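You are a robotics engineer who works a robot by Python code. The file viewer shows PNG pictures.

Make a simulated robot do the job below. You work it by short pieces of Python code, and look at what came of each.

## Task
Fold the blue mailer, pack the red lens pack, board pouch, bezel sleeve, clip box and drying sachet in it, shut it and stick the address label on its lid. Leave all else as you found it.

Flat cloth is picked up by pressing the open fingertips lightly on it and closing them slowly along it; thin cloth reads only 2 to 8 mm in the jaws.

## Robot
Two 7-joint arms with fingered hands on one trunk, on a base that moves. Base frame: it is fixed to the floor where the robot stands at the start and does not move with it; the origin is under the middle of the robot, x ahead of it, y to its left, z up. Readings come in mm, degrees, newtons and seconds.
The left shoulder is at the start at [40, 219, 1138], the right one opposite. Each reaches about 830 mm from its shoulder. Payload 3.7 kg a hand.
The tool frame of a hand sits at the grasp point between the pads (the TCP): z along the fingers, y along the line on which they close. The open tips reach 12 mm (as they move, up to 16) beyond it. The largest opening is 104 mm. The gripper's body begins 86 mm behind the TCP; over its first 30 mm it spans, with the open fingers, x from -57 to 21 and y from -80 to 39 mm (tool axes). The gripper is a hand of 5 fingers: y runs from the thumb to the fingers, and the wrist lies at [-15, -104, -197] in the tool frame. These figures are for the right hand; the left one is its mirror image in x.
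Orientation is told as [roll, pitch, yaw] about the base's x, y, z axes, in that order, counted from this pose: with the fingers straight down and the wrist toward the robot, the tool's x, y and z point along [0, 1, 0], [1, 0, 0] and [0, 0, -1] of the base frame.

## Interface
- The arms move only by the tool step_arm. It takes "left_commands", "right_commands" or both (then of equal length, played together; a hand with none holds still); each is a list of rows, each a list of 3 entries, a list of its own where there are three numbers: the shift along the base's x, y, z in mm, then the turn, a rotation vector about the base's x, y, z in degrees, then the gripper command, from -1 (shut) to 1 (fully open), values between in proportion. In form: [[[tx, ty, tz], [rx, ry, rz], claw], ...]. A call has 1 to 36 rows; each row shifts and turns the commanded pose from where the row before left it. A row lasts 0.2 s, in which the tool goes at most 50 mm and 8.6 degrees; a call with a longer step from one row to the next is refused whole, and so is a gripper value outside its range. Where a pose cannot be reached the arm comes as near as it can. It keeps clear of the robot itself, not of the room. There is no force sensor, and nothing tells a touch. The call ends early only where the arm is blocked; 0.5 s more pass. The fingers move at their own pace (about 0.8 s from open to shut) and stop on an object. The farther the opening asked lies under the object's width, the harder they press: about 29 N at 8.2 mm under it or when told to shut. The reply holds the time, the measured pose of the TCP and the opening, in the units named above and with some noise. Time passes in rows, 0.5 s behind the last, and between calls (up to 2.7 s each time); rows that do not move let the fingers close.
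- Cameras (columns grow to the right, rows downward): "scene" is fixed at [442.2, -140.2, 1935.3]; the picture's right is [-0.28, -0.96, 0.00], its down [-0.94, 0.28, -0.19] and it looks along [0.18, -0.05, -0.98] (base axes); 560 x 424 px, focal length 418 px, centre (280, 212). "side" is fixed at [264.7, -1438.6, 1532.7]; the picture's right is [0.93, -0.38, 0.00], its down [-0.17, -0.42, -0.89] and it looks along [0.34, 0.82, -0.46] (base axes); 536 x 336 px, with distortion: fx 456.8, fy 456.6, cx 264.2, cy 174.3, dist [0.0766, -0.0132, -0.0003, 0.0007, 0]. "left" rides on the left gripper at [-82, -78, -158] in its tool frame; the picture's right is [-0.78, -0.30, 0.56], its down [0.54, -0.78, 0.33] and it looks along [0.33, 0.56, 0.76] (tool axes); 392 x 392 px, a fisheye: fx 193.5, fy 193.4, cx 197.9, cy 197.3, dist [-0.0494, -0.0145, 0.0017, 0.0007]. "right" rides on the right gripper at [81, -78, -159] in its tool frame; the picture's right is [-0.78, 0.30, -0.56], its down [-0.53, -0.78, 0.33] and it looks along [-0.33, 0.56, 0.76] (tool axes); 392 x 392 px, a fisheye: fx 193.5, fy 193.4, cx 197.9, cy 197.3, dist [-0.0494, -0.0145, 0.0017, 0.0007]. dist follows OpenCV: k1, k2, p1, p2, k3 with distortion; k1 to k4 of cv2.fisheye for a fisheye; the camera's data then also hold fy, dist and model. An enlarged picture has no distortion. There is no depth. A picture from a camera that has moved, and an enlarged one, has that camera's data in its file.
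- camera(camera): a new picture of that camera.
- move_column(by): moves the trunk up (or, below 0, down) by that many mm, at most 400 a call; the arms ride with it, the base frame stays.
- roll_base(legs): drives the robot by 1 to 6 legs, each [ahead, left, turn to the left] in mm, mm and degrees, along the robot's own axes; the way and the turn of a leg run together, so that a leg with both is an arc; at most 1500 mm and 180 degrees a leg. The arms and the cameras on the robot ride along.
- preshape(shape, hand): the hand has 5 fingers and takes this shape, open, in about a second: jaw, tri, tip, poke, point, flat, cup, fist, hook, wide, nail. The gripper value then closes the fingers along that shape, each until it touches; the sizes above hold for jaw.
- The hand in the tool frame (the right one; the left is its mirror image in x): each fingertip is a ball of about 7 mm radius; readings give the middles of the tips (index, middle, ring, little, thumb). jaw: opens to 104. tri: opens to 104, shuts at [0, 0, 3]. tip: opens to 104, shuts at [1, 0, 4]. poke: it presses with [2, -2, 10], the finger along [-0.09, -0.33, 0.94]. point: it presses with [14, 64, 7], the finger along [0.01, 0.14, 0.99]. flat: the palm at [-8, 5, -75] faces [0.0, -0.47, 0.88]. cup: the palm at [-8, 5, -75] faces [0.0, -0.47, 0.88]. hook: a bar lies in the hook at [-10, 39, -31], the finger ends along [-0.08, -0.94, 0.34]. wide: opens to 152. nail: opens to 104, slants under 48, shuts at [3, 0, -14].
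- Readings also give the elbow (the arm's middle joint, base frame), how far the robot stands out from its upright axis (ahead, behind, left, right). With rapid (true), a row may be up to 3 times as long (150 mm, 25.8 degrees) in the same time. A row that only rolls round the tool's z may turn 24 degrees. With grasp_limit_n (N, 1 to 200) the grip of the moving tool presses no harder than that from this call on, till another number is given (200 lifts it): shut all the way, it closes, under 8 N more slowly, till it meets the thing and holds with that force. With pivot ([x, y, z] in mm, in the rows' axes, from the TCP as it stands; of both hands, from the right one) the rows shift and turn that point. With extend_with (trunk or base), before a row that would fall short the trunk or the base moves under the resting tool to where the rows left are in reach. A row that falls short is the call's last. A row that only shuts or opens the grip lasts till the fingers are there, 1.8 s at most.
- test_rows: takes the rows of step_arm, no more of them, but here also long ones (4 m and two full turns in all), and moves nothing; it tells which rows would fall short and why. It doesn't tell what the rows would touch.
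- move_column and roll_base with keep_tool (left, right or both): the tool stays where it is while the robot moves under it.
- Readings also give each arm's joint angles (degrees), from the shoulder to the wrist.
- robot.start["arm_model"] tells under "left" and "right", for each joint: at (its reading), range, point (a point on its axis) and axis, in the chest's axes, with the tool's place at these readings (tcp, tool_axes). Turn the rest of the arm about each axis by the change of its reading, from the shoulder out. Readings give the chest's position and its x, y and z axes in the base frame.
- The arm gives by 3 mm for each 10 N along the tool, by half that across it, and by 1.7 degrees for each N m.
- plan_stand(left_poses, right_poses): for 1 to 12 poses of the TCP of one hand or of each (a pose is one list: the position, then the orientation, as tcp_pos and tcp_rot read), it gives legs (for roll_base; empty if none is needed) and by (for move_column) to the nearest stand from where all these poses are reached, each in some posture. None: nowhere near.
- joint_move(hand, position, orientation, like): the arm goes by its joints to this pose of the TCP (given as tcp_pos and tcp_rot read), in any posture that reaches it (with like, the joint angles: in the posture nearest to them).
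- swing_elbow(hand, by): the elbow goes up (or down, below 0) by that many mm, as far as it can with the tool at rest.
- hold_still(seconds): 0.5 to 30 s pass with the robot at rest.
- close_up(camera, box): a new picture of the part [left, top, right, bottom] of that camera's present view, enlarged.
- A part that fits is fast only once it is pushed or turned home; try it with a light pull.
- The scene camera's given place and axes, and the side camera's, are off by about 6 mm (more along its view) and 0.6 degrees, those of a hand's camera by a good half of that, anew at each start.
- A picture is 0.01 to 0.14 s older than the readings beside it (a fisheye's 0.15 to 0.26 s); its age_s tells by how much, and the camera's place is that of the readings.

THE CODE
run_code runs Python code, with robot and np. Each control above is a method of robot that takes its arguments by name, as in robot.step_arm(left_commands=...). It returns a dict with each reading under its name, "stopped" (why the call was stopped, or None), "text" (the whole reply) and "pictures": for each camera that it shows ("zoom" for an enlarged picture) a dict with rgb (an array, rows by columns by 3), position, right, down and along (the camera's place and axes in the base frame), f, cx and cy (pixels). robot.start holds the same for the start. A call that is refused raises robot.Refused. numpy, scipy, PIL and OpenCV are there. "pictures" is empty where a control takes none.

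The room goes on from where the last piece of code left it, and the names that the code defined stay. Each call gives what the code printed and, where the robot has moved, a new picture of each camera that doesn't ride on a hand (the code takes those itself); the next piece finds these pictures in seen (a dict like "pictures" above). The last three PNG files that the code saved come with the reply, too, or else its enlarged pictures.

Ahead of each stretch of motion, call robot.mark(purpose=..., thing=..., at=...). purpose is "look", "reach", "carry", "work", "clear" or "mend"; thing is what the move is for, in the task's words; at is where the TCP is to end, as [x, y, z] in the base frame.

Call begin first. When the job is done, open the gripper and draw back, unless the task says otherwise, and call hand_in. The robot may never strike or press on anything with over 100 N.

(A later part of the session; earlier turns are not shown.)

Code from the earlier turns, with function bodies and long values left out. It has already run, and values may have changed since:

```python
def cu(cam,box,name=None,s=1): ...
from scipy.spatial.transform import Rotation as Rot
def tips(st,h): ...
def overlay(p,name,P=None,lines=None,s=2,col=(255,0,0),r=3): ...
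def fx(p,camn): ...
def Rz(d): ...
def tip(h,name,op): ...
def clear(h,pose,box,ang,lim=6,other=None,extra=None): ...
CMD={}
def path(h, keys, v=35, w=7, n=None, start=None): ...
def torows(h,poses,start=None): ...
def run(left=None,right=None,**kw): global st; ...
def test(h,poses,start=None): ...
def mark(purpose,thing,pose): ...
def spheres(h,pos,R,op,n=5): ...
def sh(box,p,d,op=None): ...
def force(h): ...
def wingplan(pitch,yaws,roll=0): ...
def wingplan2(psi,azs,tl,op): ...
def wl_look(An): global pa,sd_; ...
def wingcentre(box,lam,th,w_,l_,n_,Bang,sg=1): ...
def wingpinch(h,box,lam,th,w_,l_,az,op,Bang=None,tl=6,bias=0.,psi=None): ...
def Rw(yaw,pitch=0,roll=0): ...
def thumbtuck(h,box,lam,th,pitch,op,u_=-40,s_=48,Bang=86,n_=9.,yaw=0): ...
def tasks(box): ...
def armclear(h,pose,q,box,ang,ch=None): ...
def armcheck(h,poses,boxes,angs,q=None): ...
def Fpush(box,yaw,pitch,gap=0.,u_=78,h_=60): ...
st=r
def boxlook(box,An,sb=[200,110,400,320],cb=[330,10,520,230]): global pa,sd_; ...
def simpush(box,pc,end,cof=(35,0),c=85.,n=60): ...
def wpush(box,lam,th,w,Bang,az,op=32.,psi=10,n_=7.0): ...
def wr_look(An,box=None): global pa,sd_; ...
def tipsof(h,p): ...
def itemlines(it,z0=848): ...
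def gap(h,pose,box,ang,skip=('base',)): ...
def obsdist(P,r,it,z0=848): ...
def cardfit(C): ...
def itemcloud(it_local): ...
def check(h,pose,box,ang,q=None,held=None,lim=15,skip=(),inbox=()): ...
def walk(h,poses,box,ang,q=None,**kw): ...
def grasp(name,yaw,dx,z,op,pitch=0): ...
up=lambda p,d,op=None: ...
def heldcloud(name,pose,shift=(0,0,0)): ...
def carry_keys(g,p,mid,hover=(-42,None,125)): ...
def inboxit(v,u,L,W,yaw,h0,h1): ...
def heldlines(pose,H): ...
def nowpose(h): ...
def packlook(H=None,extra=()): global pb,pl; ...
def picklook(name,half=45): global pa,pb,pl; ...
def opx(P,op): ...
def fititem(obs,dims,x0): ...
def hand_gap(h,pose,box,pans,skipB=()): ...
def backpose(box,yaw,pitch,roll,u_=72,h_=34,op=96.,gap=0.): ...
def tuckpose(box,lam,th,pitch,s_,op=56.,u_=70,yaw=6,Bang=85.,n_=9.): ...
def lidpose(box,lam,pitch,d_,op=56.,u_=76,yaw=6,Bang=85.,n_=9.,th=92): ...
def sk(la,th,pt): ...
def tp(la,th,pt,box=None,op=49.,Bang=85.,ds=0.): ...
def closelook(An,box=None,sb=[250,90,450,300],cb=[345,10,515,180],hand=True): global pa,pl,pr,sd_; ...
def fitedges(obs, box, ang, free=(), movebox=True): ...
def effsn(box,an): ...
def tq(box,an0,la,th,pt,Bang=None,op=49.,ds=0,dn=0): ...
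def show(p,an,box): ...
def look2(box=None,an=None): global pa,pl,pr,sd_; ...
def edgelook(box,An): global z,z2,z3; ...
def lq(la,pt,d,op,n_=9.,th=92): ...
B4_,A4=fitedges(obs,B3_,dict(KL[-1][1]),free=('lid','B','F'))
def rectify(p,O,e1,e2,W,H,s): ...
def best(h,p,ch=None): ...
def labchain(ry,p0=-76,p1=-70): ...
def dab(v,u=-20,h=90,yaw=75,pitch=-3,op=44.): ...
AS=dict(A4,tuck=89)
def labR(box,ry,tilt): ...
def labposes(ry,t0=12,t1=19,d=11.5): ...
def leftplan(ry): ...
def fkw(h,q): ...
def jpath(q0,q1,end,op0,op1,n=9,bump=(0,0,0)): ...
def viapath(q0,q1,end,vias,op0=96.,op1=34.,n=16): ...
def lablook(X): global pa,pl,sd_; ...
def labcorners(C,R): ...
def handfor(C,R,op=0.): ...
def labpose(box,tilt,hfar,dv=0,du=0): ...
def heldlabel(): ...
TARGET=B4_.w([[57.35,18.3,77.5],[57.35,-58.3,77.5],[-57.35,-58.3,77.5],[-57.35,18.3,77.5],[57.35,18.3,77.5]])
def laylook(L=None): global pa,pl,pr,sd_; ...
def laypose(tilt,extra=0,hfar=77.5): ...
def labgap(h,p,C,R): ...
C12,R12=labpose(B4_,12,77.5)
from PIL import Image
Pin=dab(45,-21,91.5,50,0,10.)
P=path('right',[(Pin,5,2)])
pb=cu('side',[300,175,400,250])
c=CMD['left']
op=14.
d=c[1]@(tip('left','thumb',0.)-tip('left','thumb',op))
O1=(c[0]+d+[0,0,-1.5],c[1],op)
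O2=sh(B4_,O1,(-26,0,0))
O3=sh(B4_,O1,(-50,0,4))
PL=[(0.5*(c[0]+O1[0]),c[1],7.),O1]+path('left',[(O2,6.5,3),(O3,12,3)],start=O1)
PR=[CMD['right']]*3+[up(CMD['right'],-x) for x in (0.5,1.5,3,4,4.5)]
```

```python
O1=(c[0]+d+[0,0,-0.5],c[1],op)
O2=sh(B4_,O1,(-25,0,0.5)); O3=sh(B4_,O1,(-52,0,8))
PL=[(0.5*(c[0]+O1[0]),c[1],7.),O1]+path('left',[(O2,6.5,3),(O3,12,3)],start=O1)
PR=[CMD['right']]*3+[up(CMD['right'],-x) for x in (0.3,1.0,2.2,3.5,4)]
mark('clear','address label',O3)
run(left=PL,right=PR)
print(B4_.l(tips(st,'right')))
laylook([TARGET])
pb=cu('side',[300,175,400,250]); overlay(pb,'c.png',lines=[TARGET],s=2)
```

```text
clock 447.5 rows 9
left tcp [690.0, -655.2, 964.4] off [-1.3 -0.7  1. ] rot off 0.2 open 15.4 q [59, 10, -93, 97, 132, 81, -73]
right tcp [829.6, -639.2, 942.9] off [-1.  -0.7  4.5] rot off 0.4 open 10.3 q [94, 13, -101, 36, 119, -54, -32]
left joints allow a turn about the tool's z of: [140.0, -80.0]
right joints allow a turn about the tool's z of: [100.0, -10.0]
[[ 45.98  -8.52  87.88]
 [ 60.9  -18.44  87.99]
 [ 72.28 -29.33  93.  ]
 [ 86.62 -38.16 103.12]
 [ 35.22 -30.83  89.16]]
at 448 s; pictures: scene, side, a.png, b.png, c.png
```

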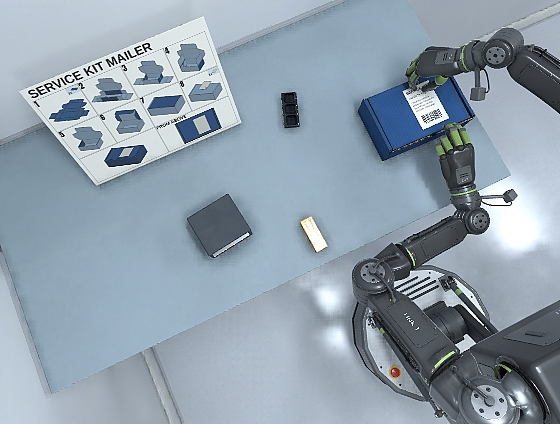

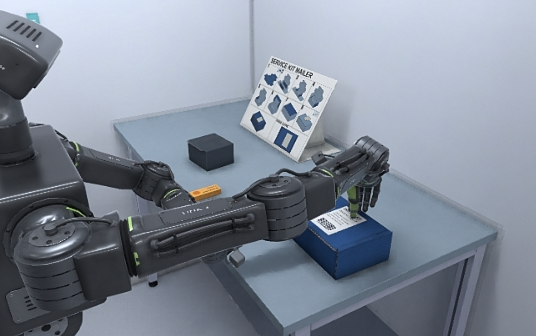

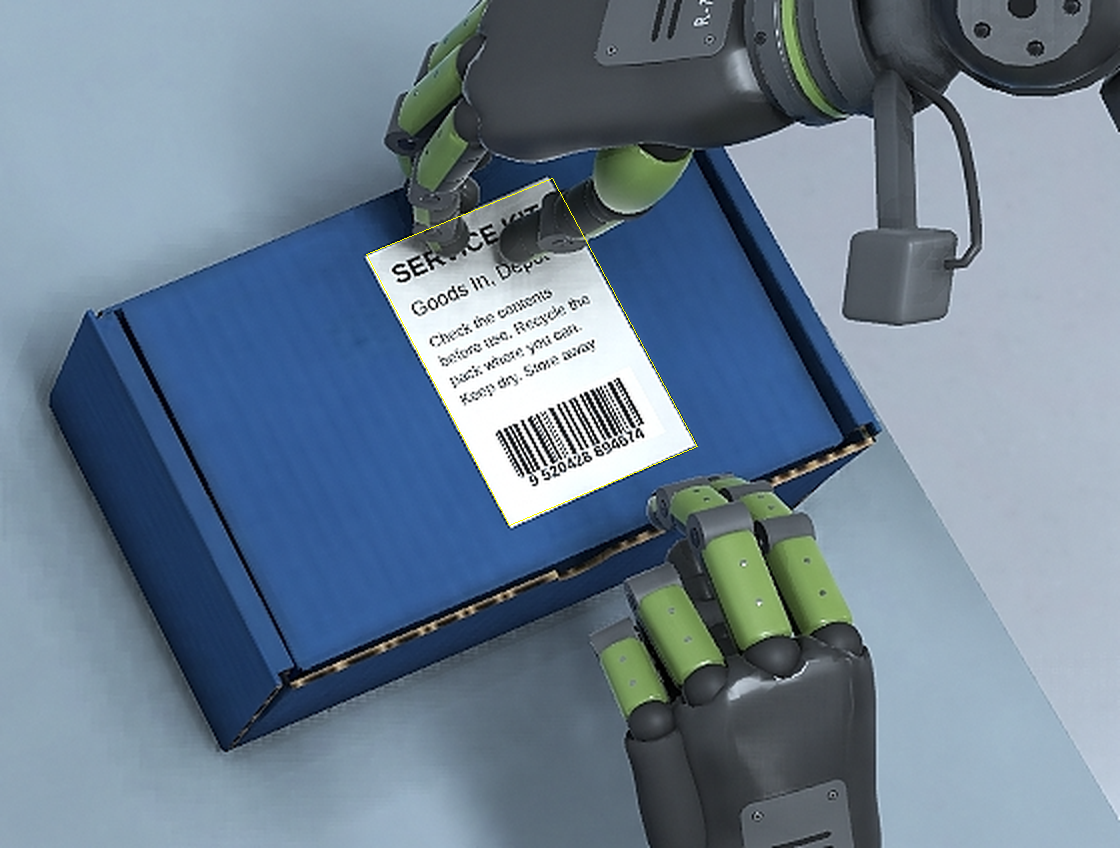

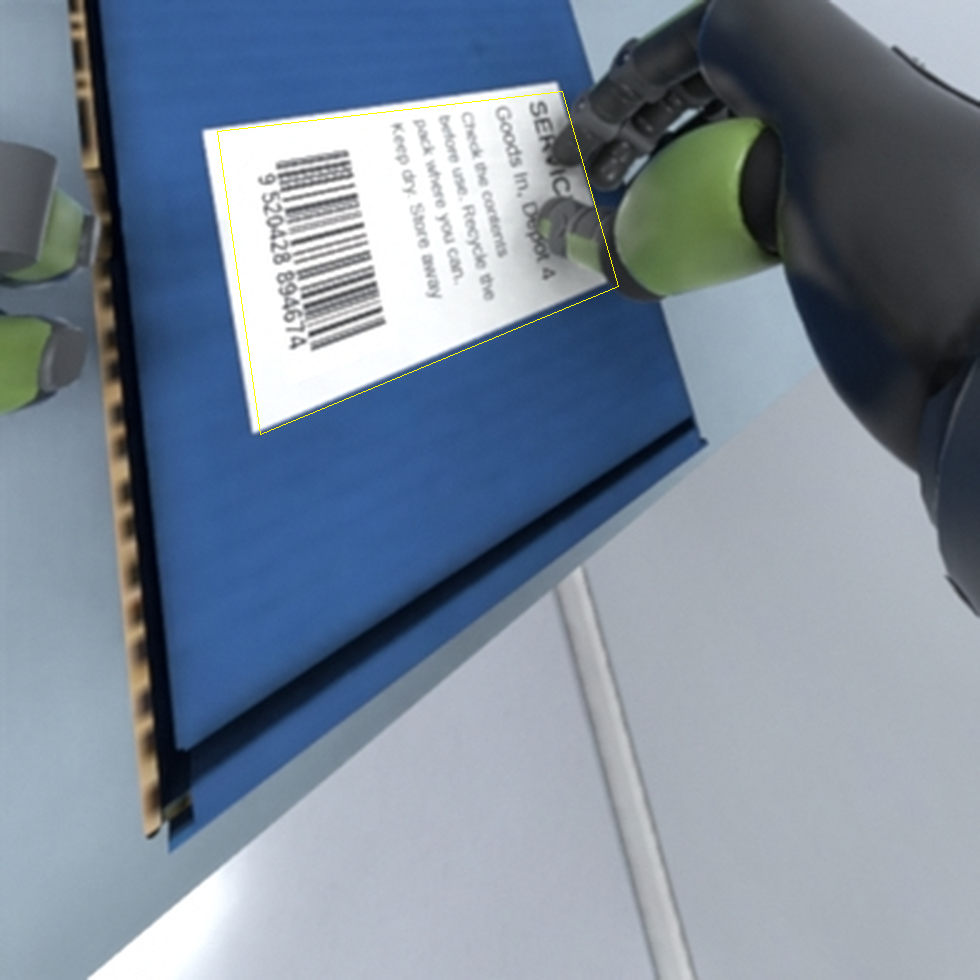

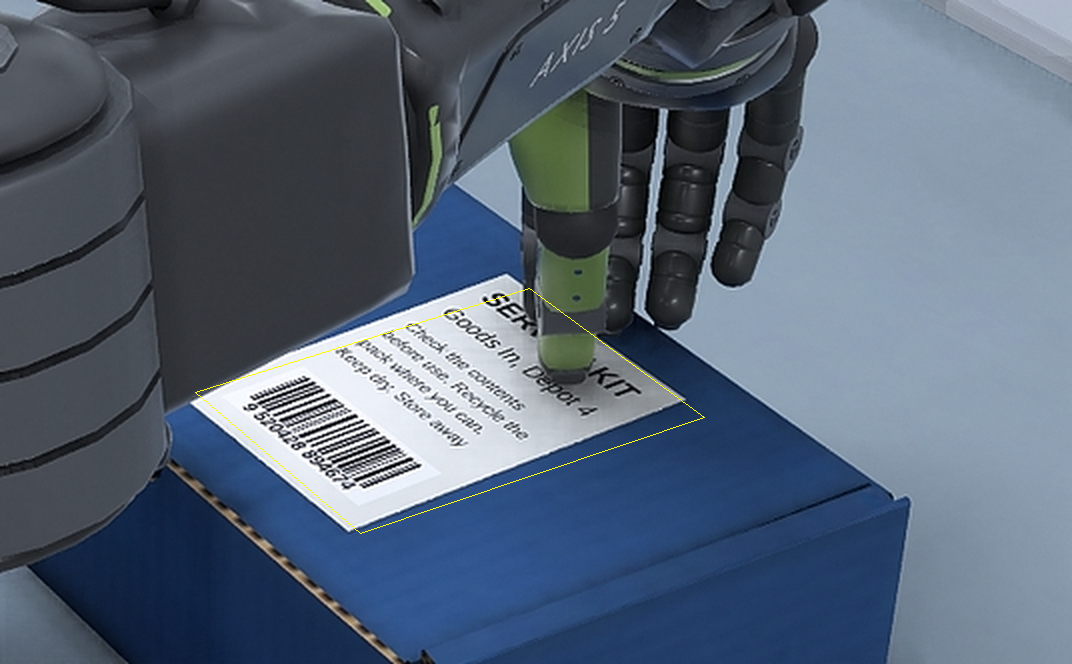

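```python
lidh=lambda v: 76.4+v*2.5/150
def lows(p):
    N,P,r=spheres('right',*p); Pl=B4_.l(P); g=Pl[:,2]-r-lidh(Pl[:,0]); out={}
    for n in ('thumb','index','middle','ring'):
        m=np.where((N==n)|(N==n+'N'))[0]; i=m[g[m].argmin()]; out[n]=(round(float(g[i]),1),Pl[i,:2].round(0).tolist())
    return out
print('now cmd',lows(CMD['right'])); print('now',lows(nowpose('right')))
for v,yaw,op in ((28,55,40.),(-5,65,40.),(-40,75,40.),(-8,65,6.)):
    for pit in (-3,0,2):
        print(v,yaw,op,pit,lows(dab(v,-20,90,yaw,pit,op)))
```

```text
now cmd {'thumb': (-1.9, [37.0, -36.0]), 'index': (-3.7, [52.0, -8.0]), 'middle': (-4.2, [64.0, -20.0]), 'ring': (-0.4, [77.0, -29.0])}
now {'thumb': (2.6, [35.0, -36.0]), 'index': (0.9, [51.0, -9.0]), 'middle': (0.3, [63.0, -21.0]), 'ring': (4.0, [76.0, -30.0])}
28 55 40.0 -3 {'thumb': (0.7, [12.0, -48.0]), 'index': (1.9, [44.0, 8.0]), 'middle': (0.2, [56.0, -4.0]), 'ring': (4.1, [71.0, -12.0])}
28 55 40.0 0 {'thumb': (2.4, [12.0, -49.0]), 'index': (0.2, [44.0, 7.0]), 'middle': (-1.3, [56.0, -4.0]), 'ring': (2.5, [70.0, -12.0])}
28 55 40.0 2 {'thumb': (3.6, [11.0, -49.0]), 'index': (-0.9, [43.0, 7.0]), 'middle': (-2.3, [56.0, -5.0]), 'ring': (1.4, [70.0, -13.0])}
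-5 65 40.0 -3 {'thumb': (1.1, [-16.0, -51.0]), 'index': (2.5, [6.0, 10.0]), 'middle': (0.8, [20.0, 1.0]), 'ring': (4.7, [36.0, -5.0])}
-5 65 40.0 0 {'thumb': (2.9, [-16.0, -51.0]), 'index': (0.9, [6.0, 10.0]), 'middle': (-0.7, [20.0, 0.0]), 'ring': (3.1, [35.0, -5.0])}
-5 65 40.0 2 {'thumb': (4.0, [-16.0, -51.0]), 'index': (-0.2, [5.0, 9.0]), 'middle': (-1.7, [20.0, -0.0]), 'ring': (2.0, [35.0, -5.0])}
-40 75 40.0 -3 {'thumb': (1.6, [-45.0, -52.0]), 'index': (3.2, [-35.0, 12.0]), 'middle': (1.5, [-19.0, 5.0]), 'ring': (5.3, [-3.0, 2.0])}
-40 75 40.0 0 {'thumb': (3.4, [-46.0, -53.0]), 'index': (1.5, [-35.0, 11.0]), 'middle': (-0.1, [-19.0, 4.0]), 'ring': (3.7, [-3.0, 2.0])}
-40 75 40.0 2 {'thumb': (4.5, [-46.0, -53.0]), 'index': (0.4, [-35.0, 11.0]), 'middle': (-1.1, [-19.0, 4.0]), 'ring': (2.7, [-3.0, 1.0])}
-8 65 6.0 -3 {'thumb': (0.6, [-11.0, -34.0]), 'index': (0.3, [-6.0, -8.0]), 'middle': (-0.2, [9.0, -16.0]), 'ring': (3.6, [25.0, -21.0])}
-8 65 6.0 0 {'thumb': (1.3, [-11.0, -34.0]), 'index': (-0.3, [-6.0, -8.0]), 'middle': (-0.8, [9.0, -16.0]), 'ring': (3.0, [24.0, -22.0])}
-8 65 6.0 2 {'thumb': (1.8, [-12.0, -35.0]), 'index': (-0.7, [-6.0, -9.0]), 'middle': (-1.1, [9.0, -17.0]), 'ring': (2.6, [24.0, -22.0])}
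at 448 s; pictures: none, as the robot has not moved
```

```python
def dabat(v,yaw,op,pit,gap,u=-20):
    p=dab(v,u,90,yaw,pit,op); g=min(x[0] for x in lows(p).values()); return up(p,gap-g)
D1=lambda g:dabat(-2,58,10.,-2,g)
D2=lambda g:dabat(24,55,40.,-2,g,u=-19)
D3=lambda g:dabat(-40,72,40.,-2,g,u=-19)
def hop(a,b,hi=9,n=4):
    # lift off a, arc over, come down on b; a, b are poses just over the label
    return path('right',[((0.5*(a[0]+b[0])+[0,0,hi-4],Rot.from_matrix([a[1],b[1]]).mean().as_matrix(),0.5*(a[2]+b[2])),22,6),(b,22,6)],start=a,n=n)
def press(D): return [D(-1),D(-5.5),D(-6),D(-6),D(4)]
a0=up(CMD['right'],8)
PR=[a0]+hop(a0,D1(5))+press(D1)+hop(D1(4),D2(5))+press(D2)+hop(D2(4),D3(5),n=5)+press(D3)[:-1]
print(len(PR)); test('right',PR)
c=CMD['left']
Rl=Rz(B4_.yaw-8)@Rot.from_euler('y',22,degrees=True).as_matrix()@Rz(B4_.yaw).T@c[1]
LEnd=(B4_.w(-185,120,205),Rl,100.)
PLx=path('left',[((B4_.w(-125,5,135),c[1],30.),25,5),(LEnd,35,5)])
print(len(PLx)); test('left',PLx)
PLf=PLx+[PLx[-1]]*(len(PR)-len(PLx))
for i,(l,r) in enumerate(zip(PLf,PR)):
    print(i,B4_.l(r[0]),round(r[2]),min(x[0] for x in lows(r).values()),clear('left',l,B4_,AS,lim=20,other=r))
```

```text
28
every row is in reach
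right fingertips at the last pose, as now bent (base frame): [[742.0, -633.0, 931.0], [759.0, -636.0, 931.0], [774.0, -640.0, 935.0], [790.0, -641.0, 948.0], [743.0, -659.0, 932.0]]
7
left hand would fall short: row 7 (row 7: joint 5 at its end (1 is at the shoulder); short by 30.0 mm and 7.0 degrees; another posture of the arm reaches the last pose; with extend_with the robot looks for a place from which the rows are in reach)
left fingertips at the last pose, as now bent (base frame): [[597.0, -533.0, 1066.0], [599.0, -515.0, 1062.0], [544.0, -488.0, 1084.0], [539.0, -476.0, 1085.0], [577.0, -527.0, 1045.0]]
0 [ 45.  -21.   95.5] 10 3.8 []
1 [ 33.24 -20.75  99.22] 10 7.9 []
2 [ 21.49 -20.5  100.45] 10 9.4 []
3 [  9.74 -20.25  99.18] 10 8.4 []
4 [ -2.  -20.   95.4] 10 5.0 []
5 [ -2.  -20.   89.4] 10 -1.0 []
6 [ -2.  -20.   84.9] 10 -5.5 []
7 [ -2.  -20.   84.4] 10 -6.0 []
8 [ -2.  -20.   84.4] 10 -6.0 []
9 [ -2.  -20.   94.4] 10 4.0 []
10 [  4.4  -19.75  98.38] 17 8.0 []
11 [ 10.87 -19.51  99.8 ] 25 9.4 []
12 [ 17.4  -19.25  98.71] 32 8.4 []
13 [ 24.  -19.   95.2] 40 5.0 []
14 [ 24.  -19.   89.2] 40 -1.0 []
15 [ 24.  -19.   84.7] 40 -5.5 []
16 [ 24.  -19.   84.2] 40 -6.0 []
17 [ 24.  -19.   84.2] 40 -6.0 []
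18 [ 24.  -19.   94.2] 40 4.0 []
19 [ 11.2  -19.    97.38] 40 7.4 []
20 [ -1.61 -19.    98.95] 40 9.2 []
21 [-14.41 -19.    98.95] 40 9.4 []
22 [-27.2  -19.    97.32] 40 8.0 []
23 [-40.  -19.   94.1] 40 5.0 []
24 [-40.  -19.   88.1] 40 -1.0 []
25 [-40.  -19.   83.6] 40 -5.5 []
26 [-40.  -19.   83.1] 40 -6.0 []
27 [-40.  -19.   83.1] 40 -6.0 []
at 448 s; pictures: scene, side
```

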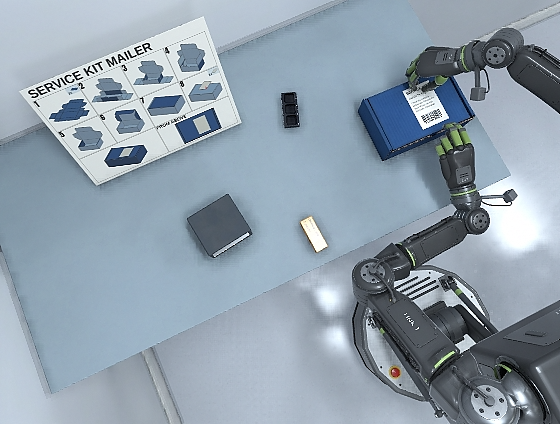

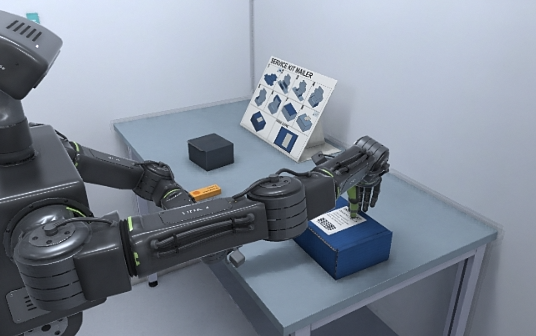

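```python
print(B4_.l(c[0]))
for (v,u,h,dy,dp) in [(-150,90,190,-15,5),(-150,90,190,-25,0),(-140,110,200,0,0),(-150,90,190,-20,12),(-170,60,180,-25,5)]:
    Rl=Rz(B4_.yaw+dy)@Rot.from_euler('y',dp,degrees=True).as_matrix()@Rz(B4_.yaw).T@c[1]
    LEnd=(B4_.w(v,u,h),Rl,100.)
    PLx=path('left',[((B4_.w(-116,0,136),c[1],30.),25,5),(LEnd,35,5)])
    print(v,u,h,dy,dp,len(PLx)); test('left',PLx)
```

```text
[-95.22 -21.31 112.53]
-150 90 190 -15 5 5
every row is in reach
left fingertips at the last pose, as now bent (base frame): [[631.0, -560.0, 1054.0], [636.0, -543.0, 1051.0], [581.0, -509.0, 1056.0], [578.0, -496.0, 1055.0], [618.0, -553.0, 1028.0]]
-150 90 190 -25 0 7
every row is in reach
left fingertips at the last pose, as now bent (base frame): [[628.0, -561.0, 1055.0], [636.0, -545.0, 1052.0], [588.0, -502.0, 1051.0], [587.0, -489.0, 1050.0], [619.0, -552.0, 1027.0]]
-140 110 200 0 0 6
every row is in reach
left fingertips at the last pose, as now bent (base frame): [[640.0, -537.0, 1065.0], [640.0, -519.0, 1062.0], [578.0, -500.0, 1061.0], [572.0, -489.0, 1060.0], [628.0, -533.0, 1037.0]]
-150 90 190 -20 12 7
every row is in reach
left fingertips at the last pose, as now bent (base frame): [[631.0, -561.0, 1053.0], [638.0, -544.0, 1049.0], [587.0, -506.0, 1061.0], [584.0, -493.0, 1061.0], [617.0, -552.0, 1028.0]]
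-170 60 180 -25 5 7
every row is in reach
left fingertips at the last pose, as now bent (base frame): [[613.0, -593.0, 1044.0], [621.0, -577.0, 1041.0], [573.0, -534.0, 1046.0], [571.0, -521.0, 1045.0], [602.0, -584.0, 1018.0]]
at 448 s; pictures: scene, side
```

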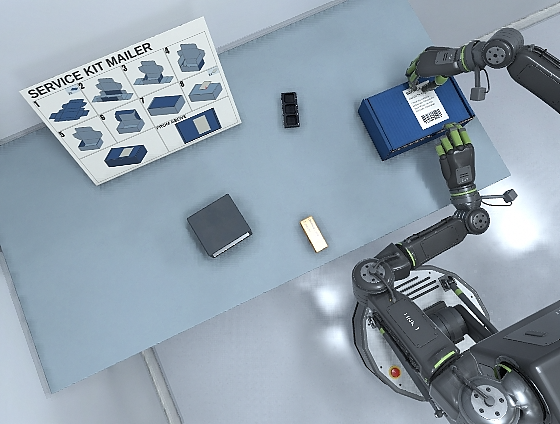

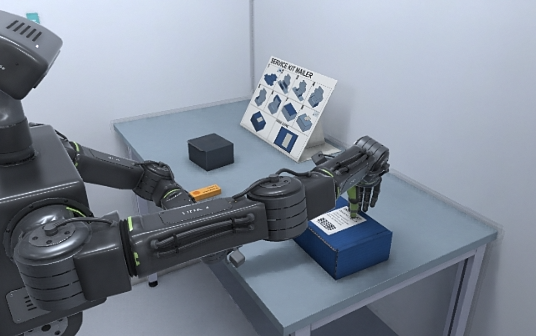

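```python
Rl=Rz(B4_.yaw-20)@Rot.from_euler('y',5,degrees=True).as_matrix()@Rz(B4_.yaw).T@c[1]
LEnd=(B4_.w(-150,110,200),Rl,104.)
PLx=path('left',[((B4_.w(-116,0,136),c[1],30.),25,5),(LEnd,35,5)],n=8)
r=robot.test_rows(left_commands=torows('left',PLx)); ok='every row is in reach' in r['text']
bad=[clear('left',l,B4_,AS,lim=15,other=rr) for l,rr in zip(PLx+[PLx[-1]]*20,PR)]
print(ok,[b for b in bad if b])
if ok and not any(bad):
    mark('work','address label',PR[7])
    go=run(left=PLx,right=PR[:8],grasp_limit_n=200); print(lows(nowpose('right')))
    if go:
        mark('work','address label',PR[16]); go=run(right=PR[9:17]); print(lows(nowpose('right')))
    if go:
        mark('work','address label',PR[26]); go=run(right=PR[18:27]); print(lows(nowpose('right')))
    laylook([TARGET])
```

```text
True []
clock 449.8 rows 8
left tcp [621.2, -529.3, 1053.2] off [-1.   0.9  2.3] rot off 0.4 open 98.4 q [70, 52, -87, 130, 147, 52, -68]
right tcp [783.3, -644.1, 941.7] off [-0.5 -1.3  6.4] rot off 0.3 open 10.4 q [97, 23, -105, 57, 122, -48, -32]
left joints allow a turn about the tool's z of: [320.0, -100.0]
right joints allow a turn about the tool's z of: [130.0, -30.0]
{'thumb': (1.5, [-9.0, -37.0]), 'index': (1.1, [3.0, -7.0]), 'middle': (0.4, [16.0, -17.0]), 'ring': (4.2, [31.0, -25.0])}
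clock 451.6 rows 8
left tcp [620.9, -529.3, 1054.0] off [-1.3  0.9  3.1] rot off 0.5 open 98.4 q [70, 52, -87, 130, 147, 52, -68]
right tcp [808.3, -638.2, 941.8] off [-1.2  0.7  6.7] rot off 0.2 open 39.3 q [95, 18, -103, 46, 122, -51, -34]
right joints allow a turn about the tool's z of: [120.0, -10.0]
{'thumb': (2.3, [7.0, -46.0]), 'index': (2.2, [38.0, 9.0]), 'middle': (0.6, [51.0, -2.0]), 'ring': (4.4, [65.0, -11.0])}
clock 453.7 rows 9
left tcp [621.1, -528.8, 1052.3] off [-1.1  1.4  1.4] rot off 0.4 open 98.4 q [71, 52, -89, 130, 147, 52, -67]
right tcp [742.1, -646.2, 939.2] off [-3.8 -0.1  5.2] rot off 0.2 open 41.4 q [95, 27, -100, 62, 124, -54, -45]
right joints allow a turn about the tool's z of: [160.0, -30.0]
{'thumb': (0.7, [-51.0, -51.0]), 'index': (1.0, [-37.0, 13.0]), 'middle': (-0.7, [-21.0, 6.0]), 'ring': (3.1, [-5.0, 2.0])}
at 454 s; pictures: scene, side, a.png, b.png, c.png
```

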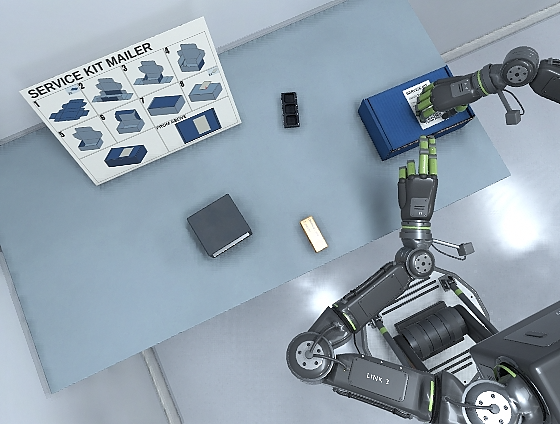

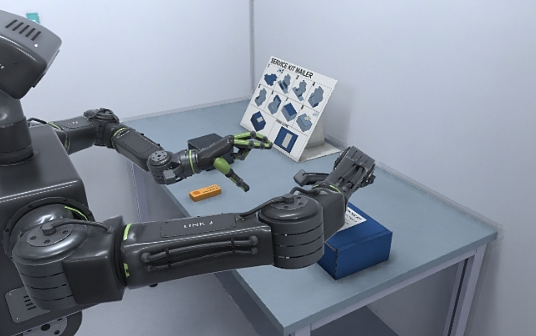

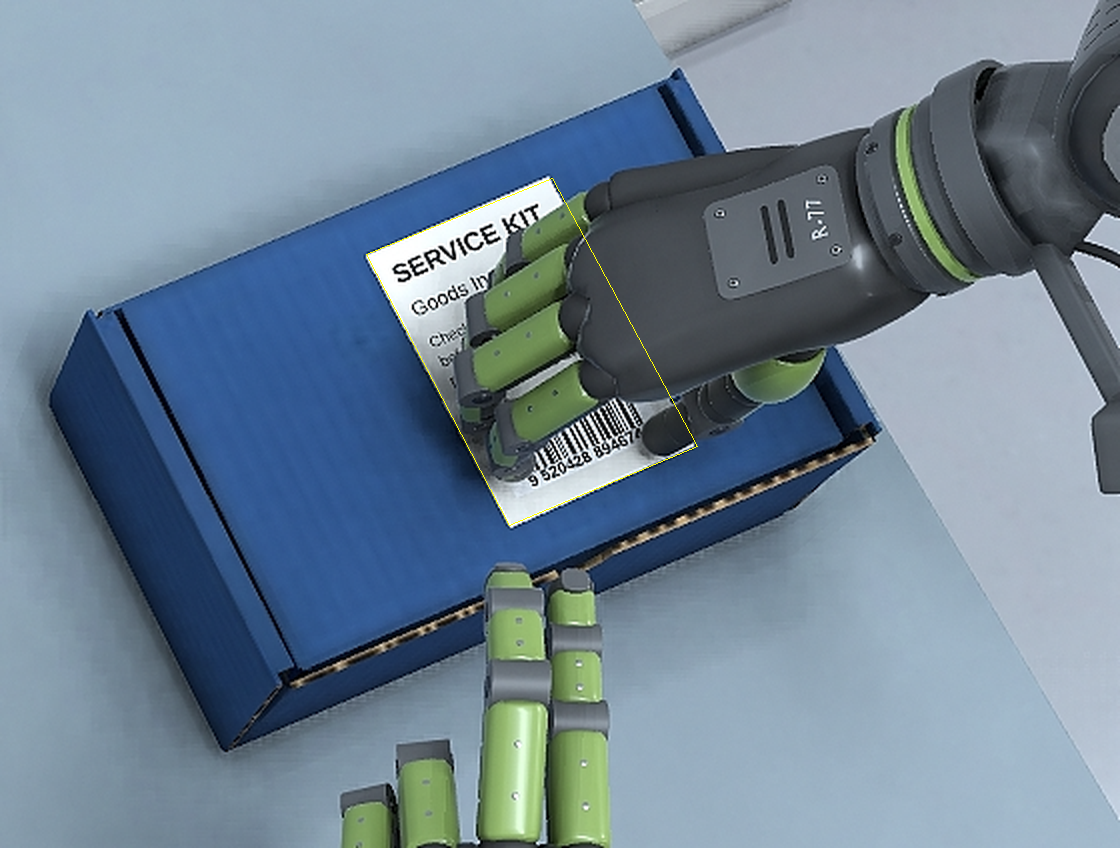

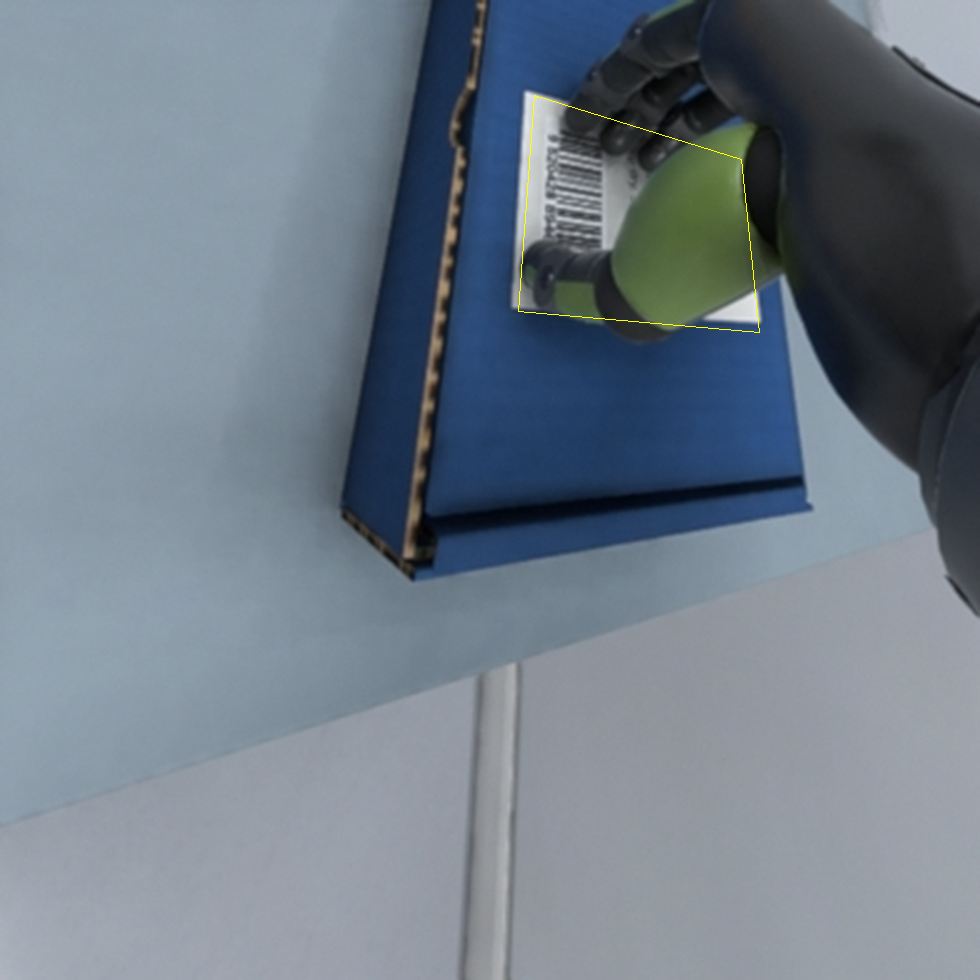

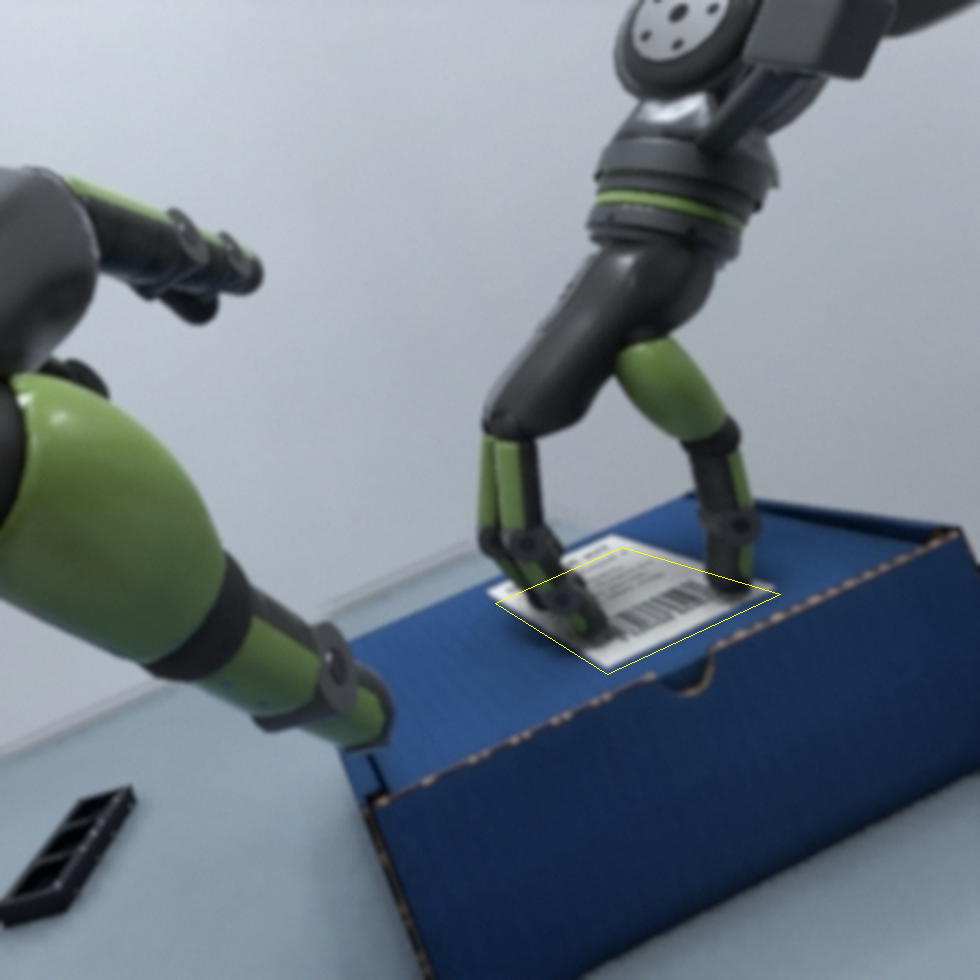

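```python
c=CMD['right']
REnd=(B4_.w(-140,-190,215),B4_.R(40,-12),104.)
P=path('right',[(up(c,22),12,4),((B4_.w(-62,-55,150),B4_.R(64,-5),62.),28,6),(REnd,36,6)])
r=robot.test_rows(right_commands=torows('right',P)); ok='every row is in reach' in r['text']; print(r['text'][:300])
bad=[clear('right',p,B4_,AS,lim=8,other=CMD['left']) for p in P[2:]]; print(len(P),bad)
if ok and not any(bad):
    mark('clear','blue mailer',REnd); run(right=P)
    pa=fx(cu('scene',[345,55,495,175]),'scene'); overlay(pa,'a.png',lines=[],s=2)
    pb=cu('side',[280,175,410,290]); overlay(pb,'b.png',lines=[],s=2)
    pl=cu('left',[190,180,350,340]); overlay(pl,'c.png',lines=[],s=2.5)
```

```text
every row is in reach
right fingertips at the last pose, as now bent (base frame): [[679.0, -804.0, 1069.0], [692.0, -816.0, 1069.0], [703.0, -827.0, 1073.0], [714.0, -839.0, 1085.0], [646.0, -848.0, 1058.0]]
9 [[], [], [], [], [], [], []]
clock 456.0 rows 9
left tcp [620.6, -530.9, 1053.0] off [-1.6 -0.7  2.1] rot off 0.3 open 98.4 q [71, 52, -89, 130, 147, 52, -67]
right tcp [663.6, -828.6, 1068.1] off [-2.1 -1.4  2.2] rot off 0.6 open 99.1 q [120, 70, -107, 107, 104, -48, -1]
right joints allow a turn about the tool's z of: [190.0, -160.0]
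at 456 s; pictures: scene, side, a.png, b.png, c.png
```

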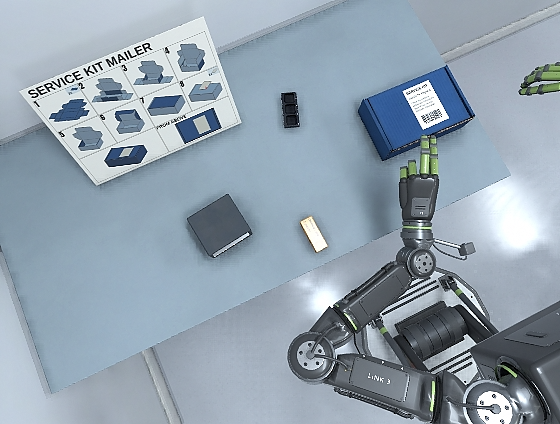

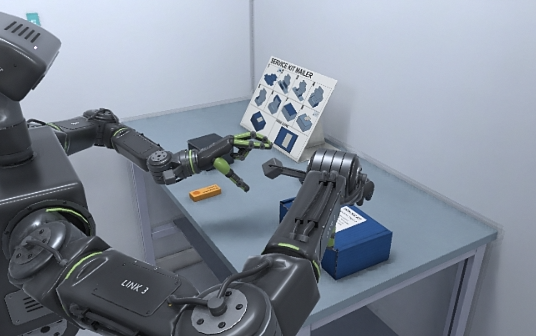

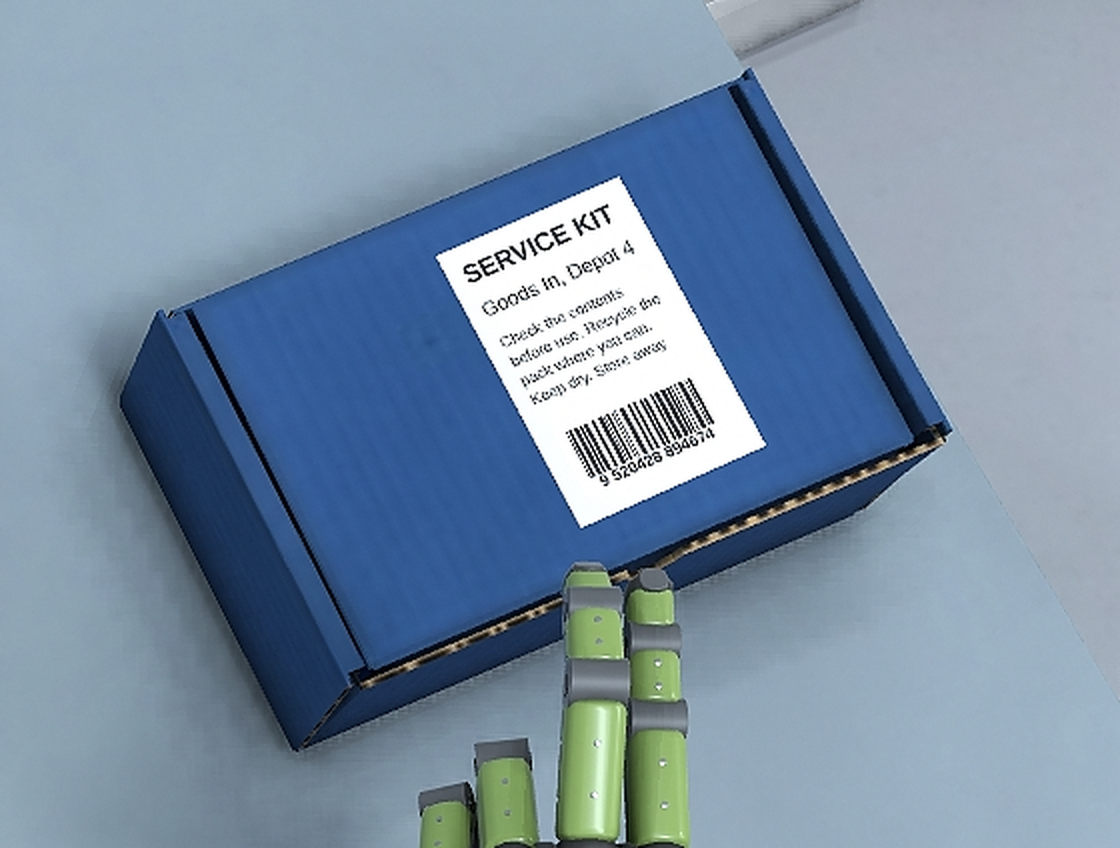

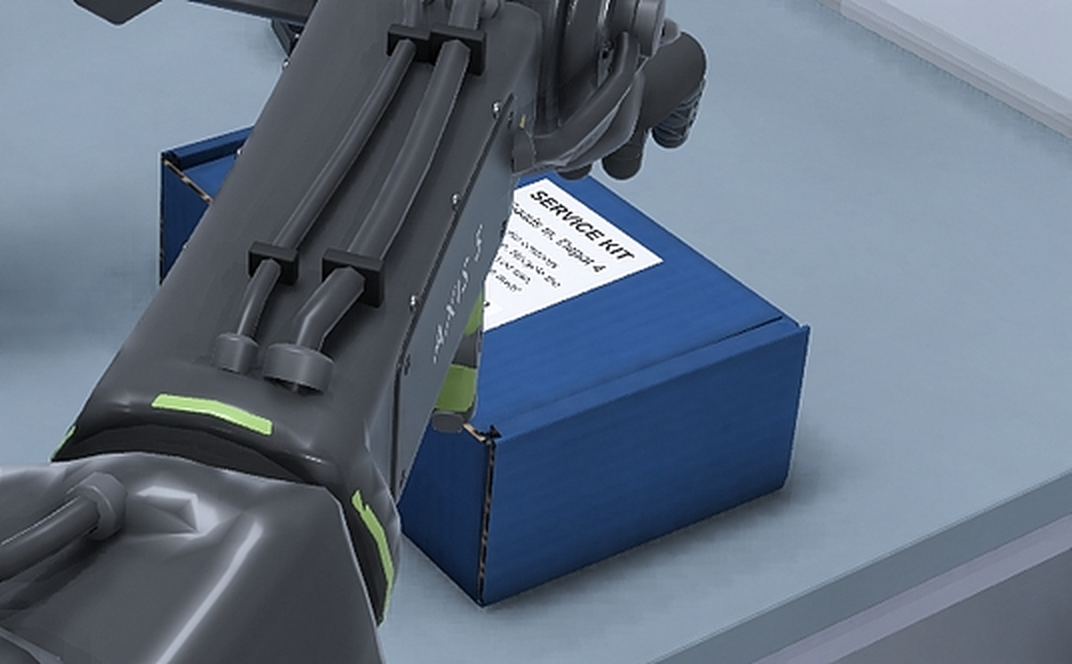

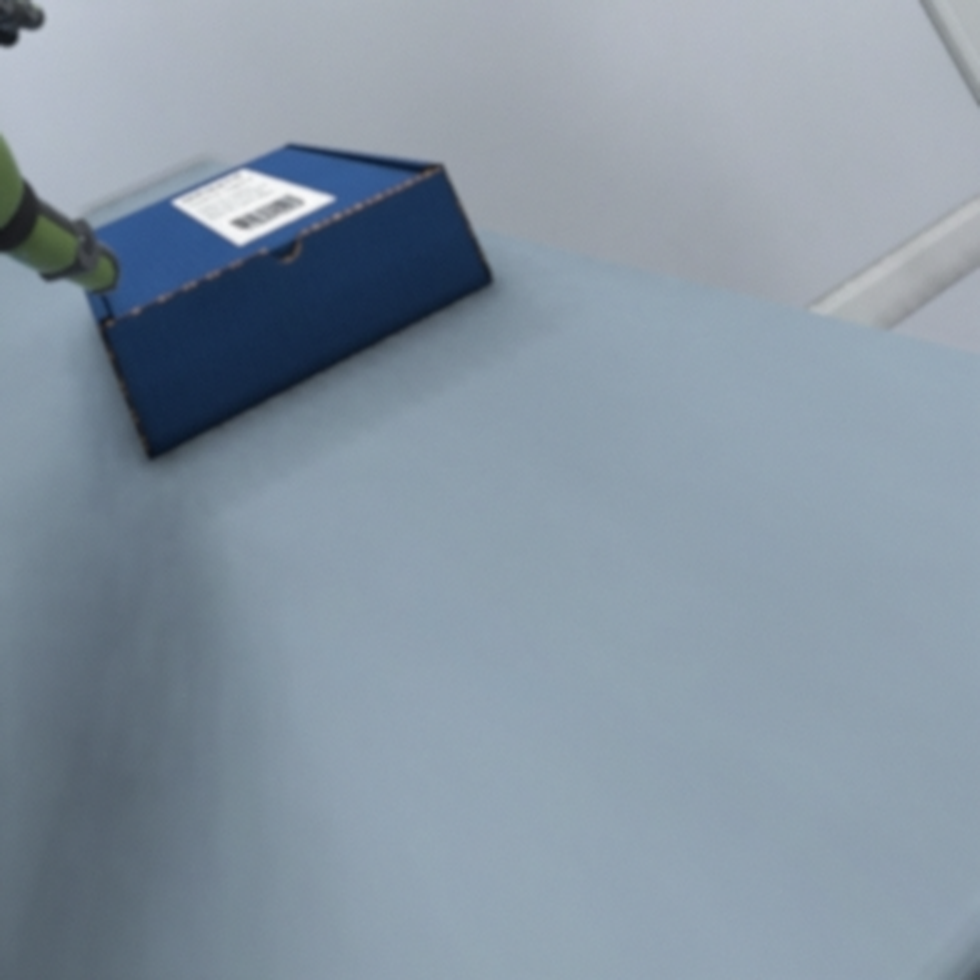

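```python
a=robot.start['pictures']['scene']['rgb']; b=robot.camera(camera='scene')['pictures']['scene']['rgb']
Image.fromarray(np.hstack([a,b])).resize((1680,636),Image.LANCZOS).save('a.png')
print(clear('left',nowpose('left'),B4_,AS,lim=200)[:6]); print(clear('right',nowpose('right'),B4_,AS,lim=200)[:6])
pr=robot.camera(camera='right')['pictures']['right']['rgb']; Image.fromarray(pr).resize((784,784),Image.LANCZOS).save('b.png')
```

```text
['base:thumbN 172', 'F:thumb 114', 'lid:thumb 119', 'tuck:thumb 119', 'FL:thumb 115', 'BL:thumb 195']
['F:middleN 145', 'lid:middleN 151', 'tuck:middleN 153', 'FR:middleN 147', 'BR:middleN 188', 'WR:middleN 152']
at 456 s; pictures: a.png, b.png
```

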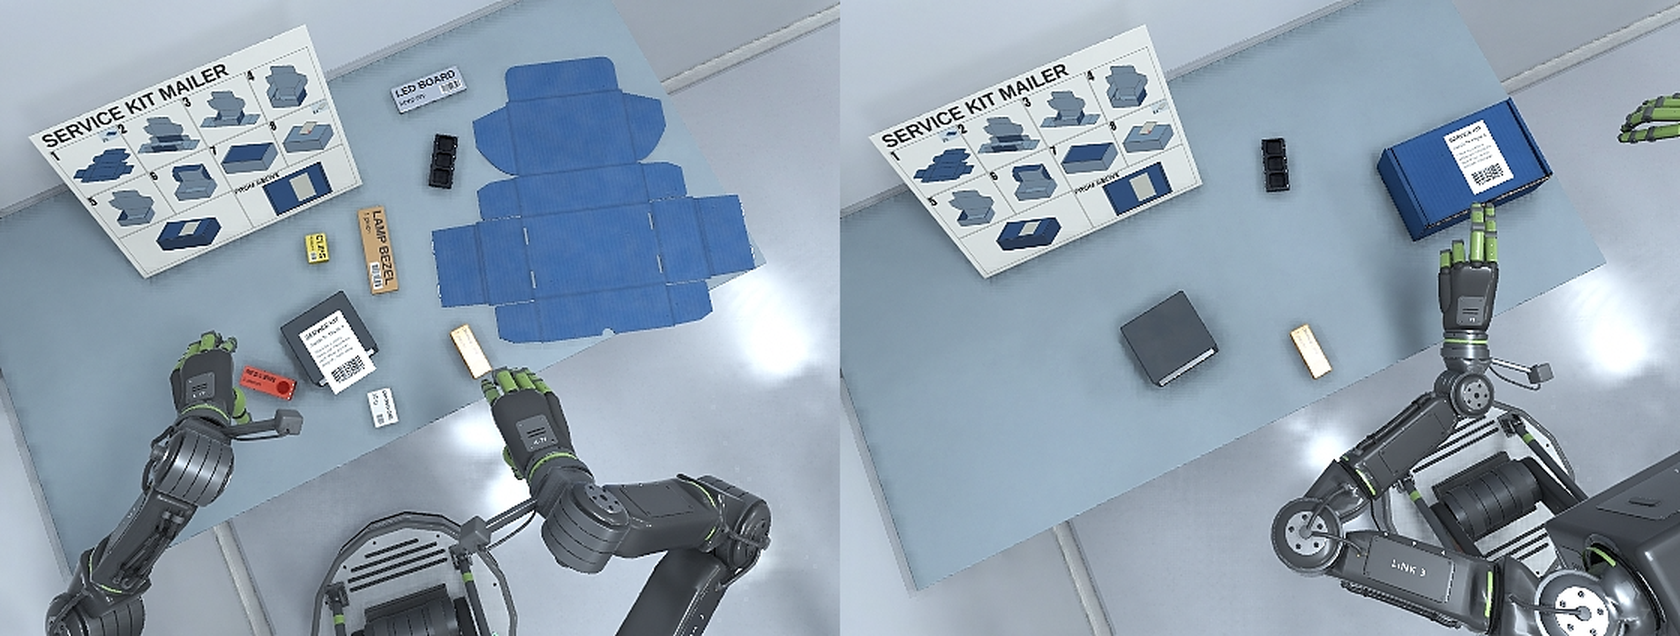

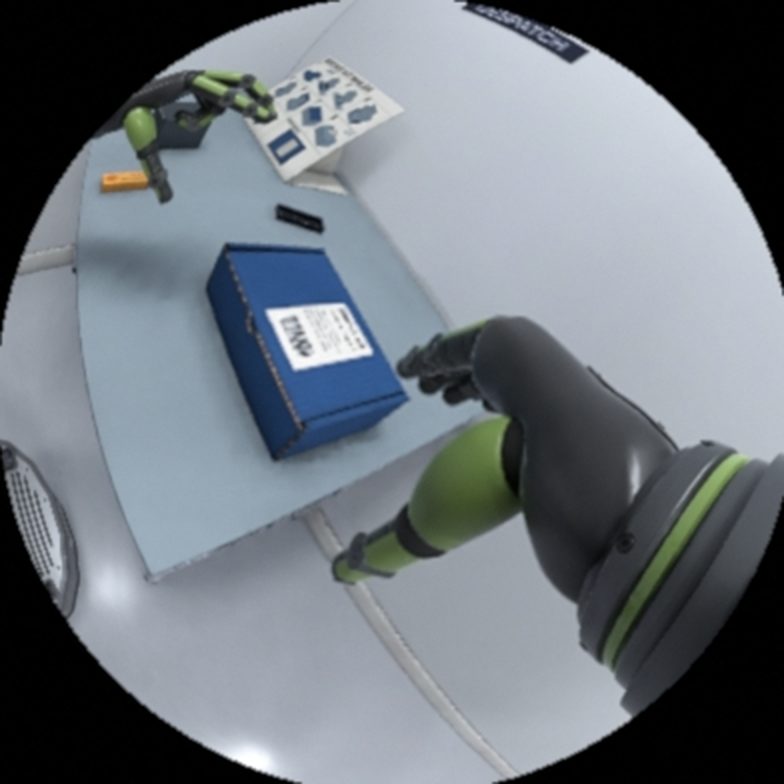

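Request:
hand_in()

```text
Handed in.
```

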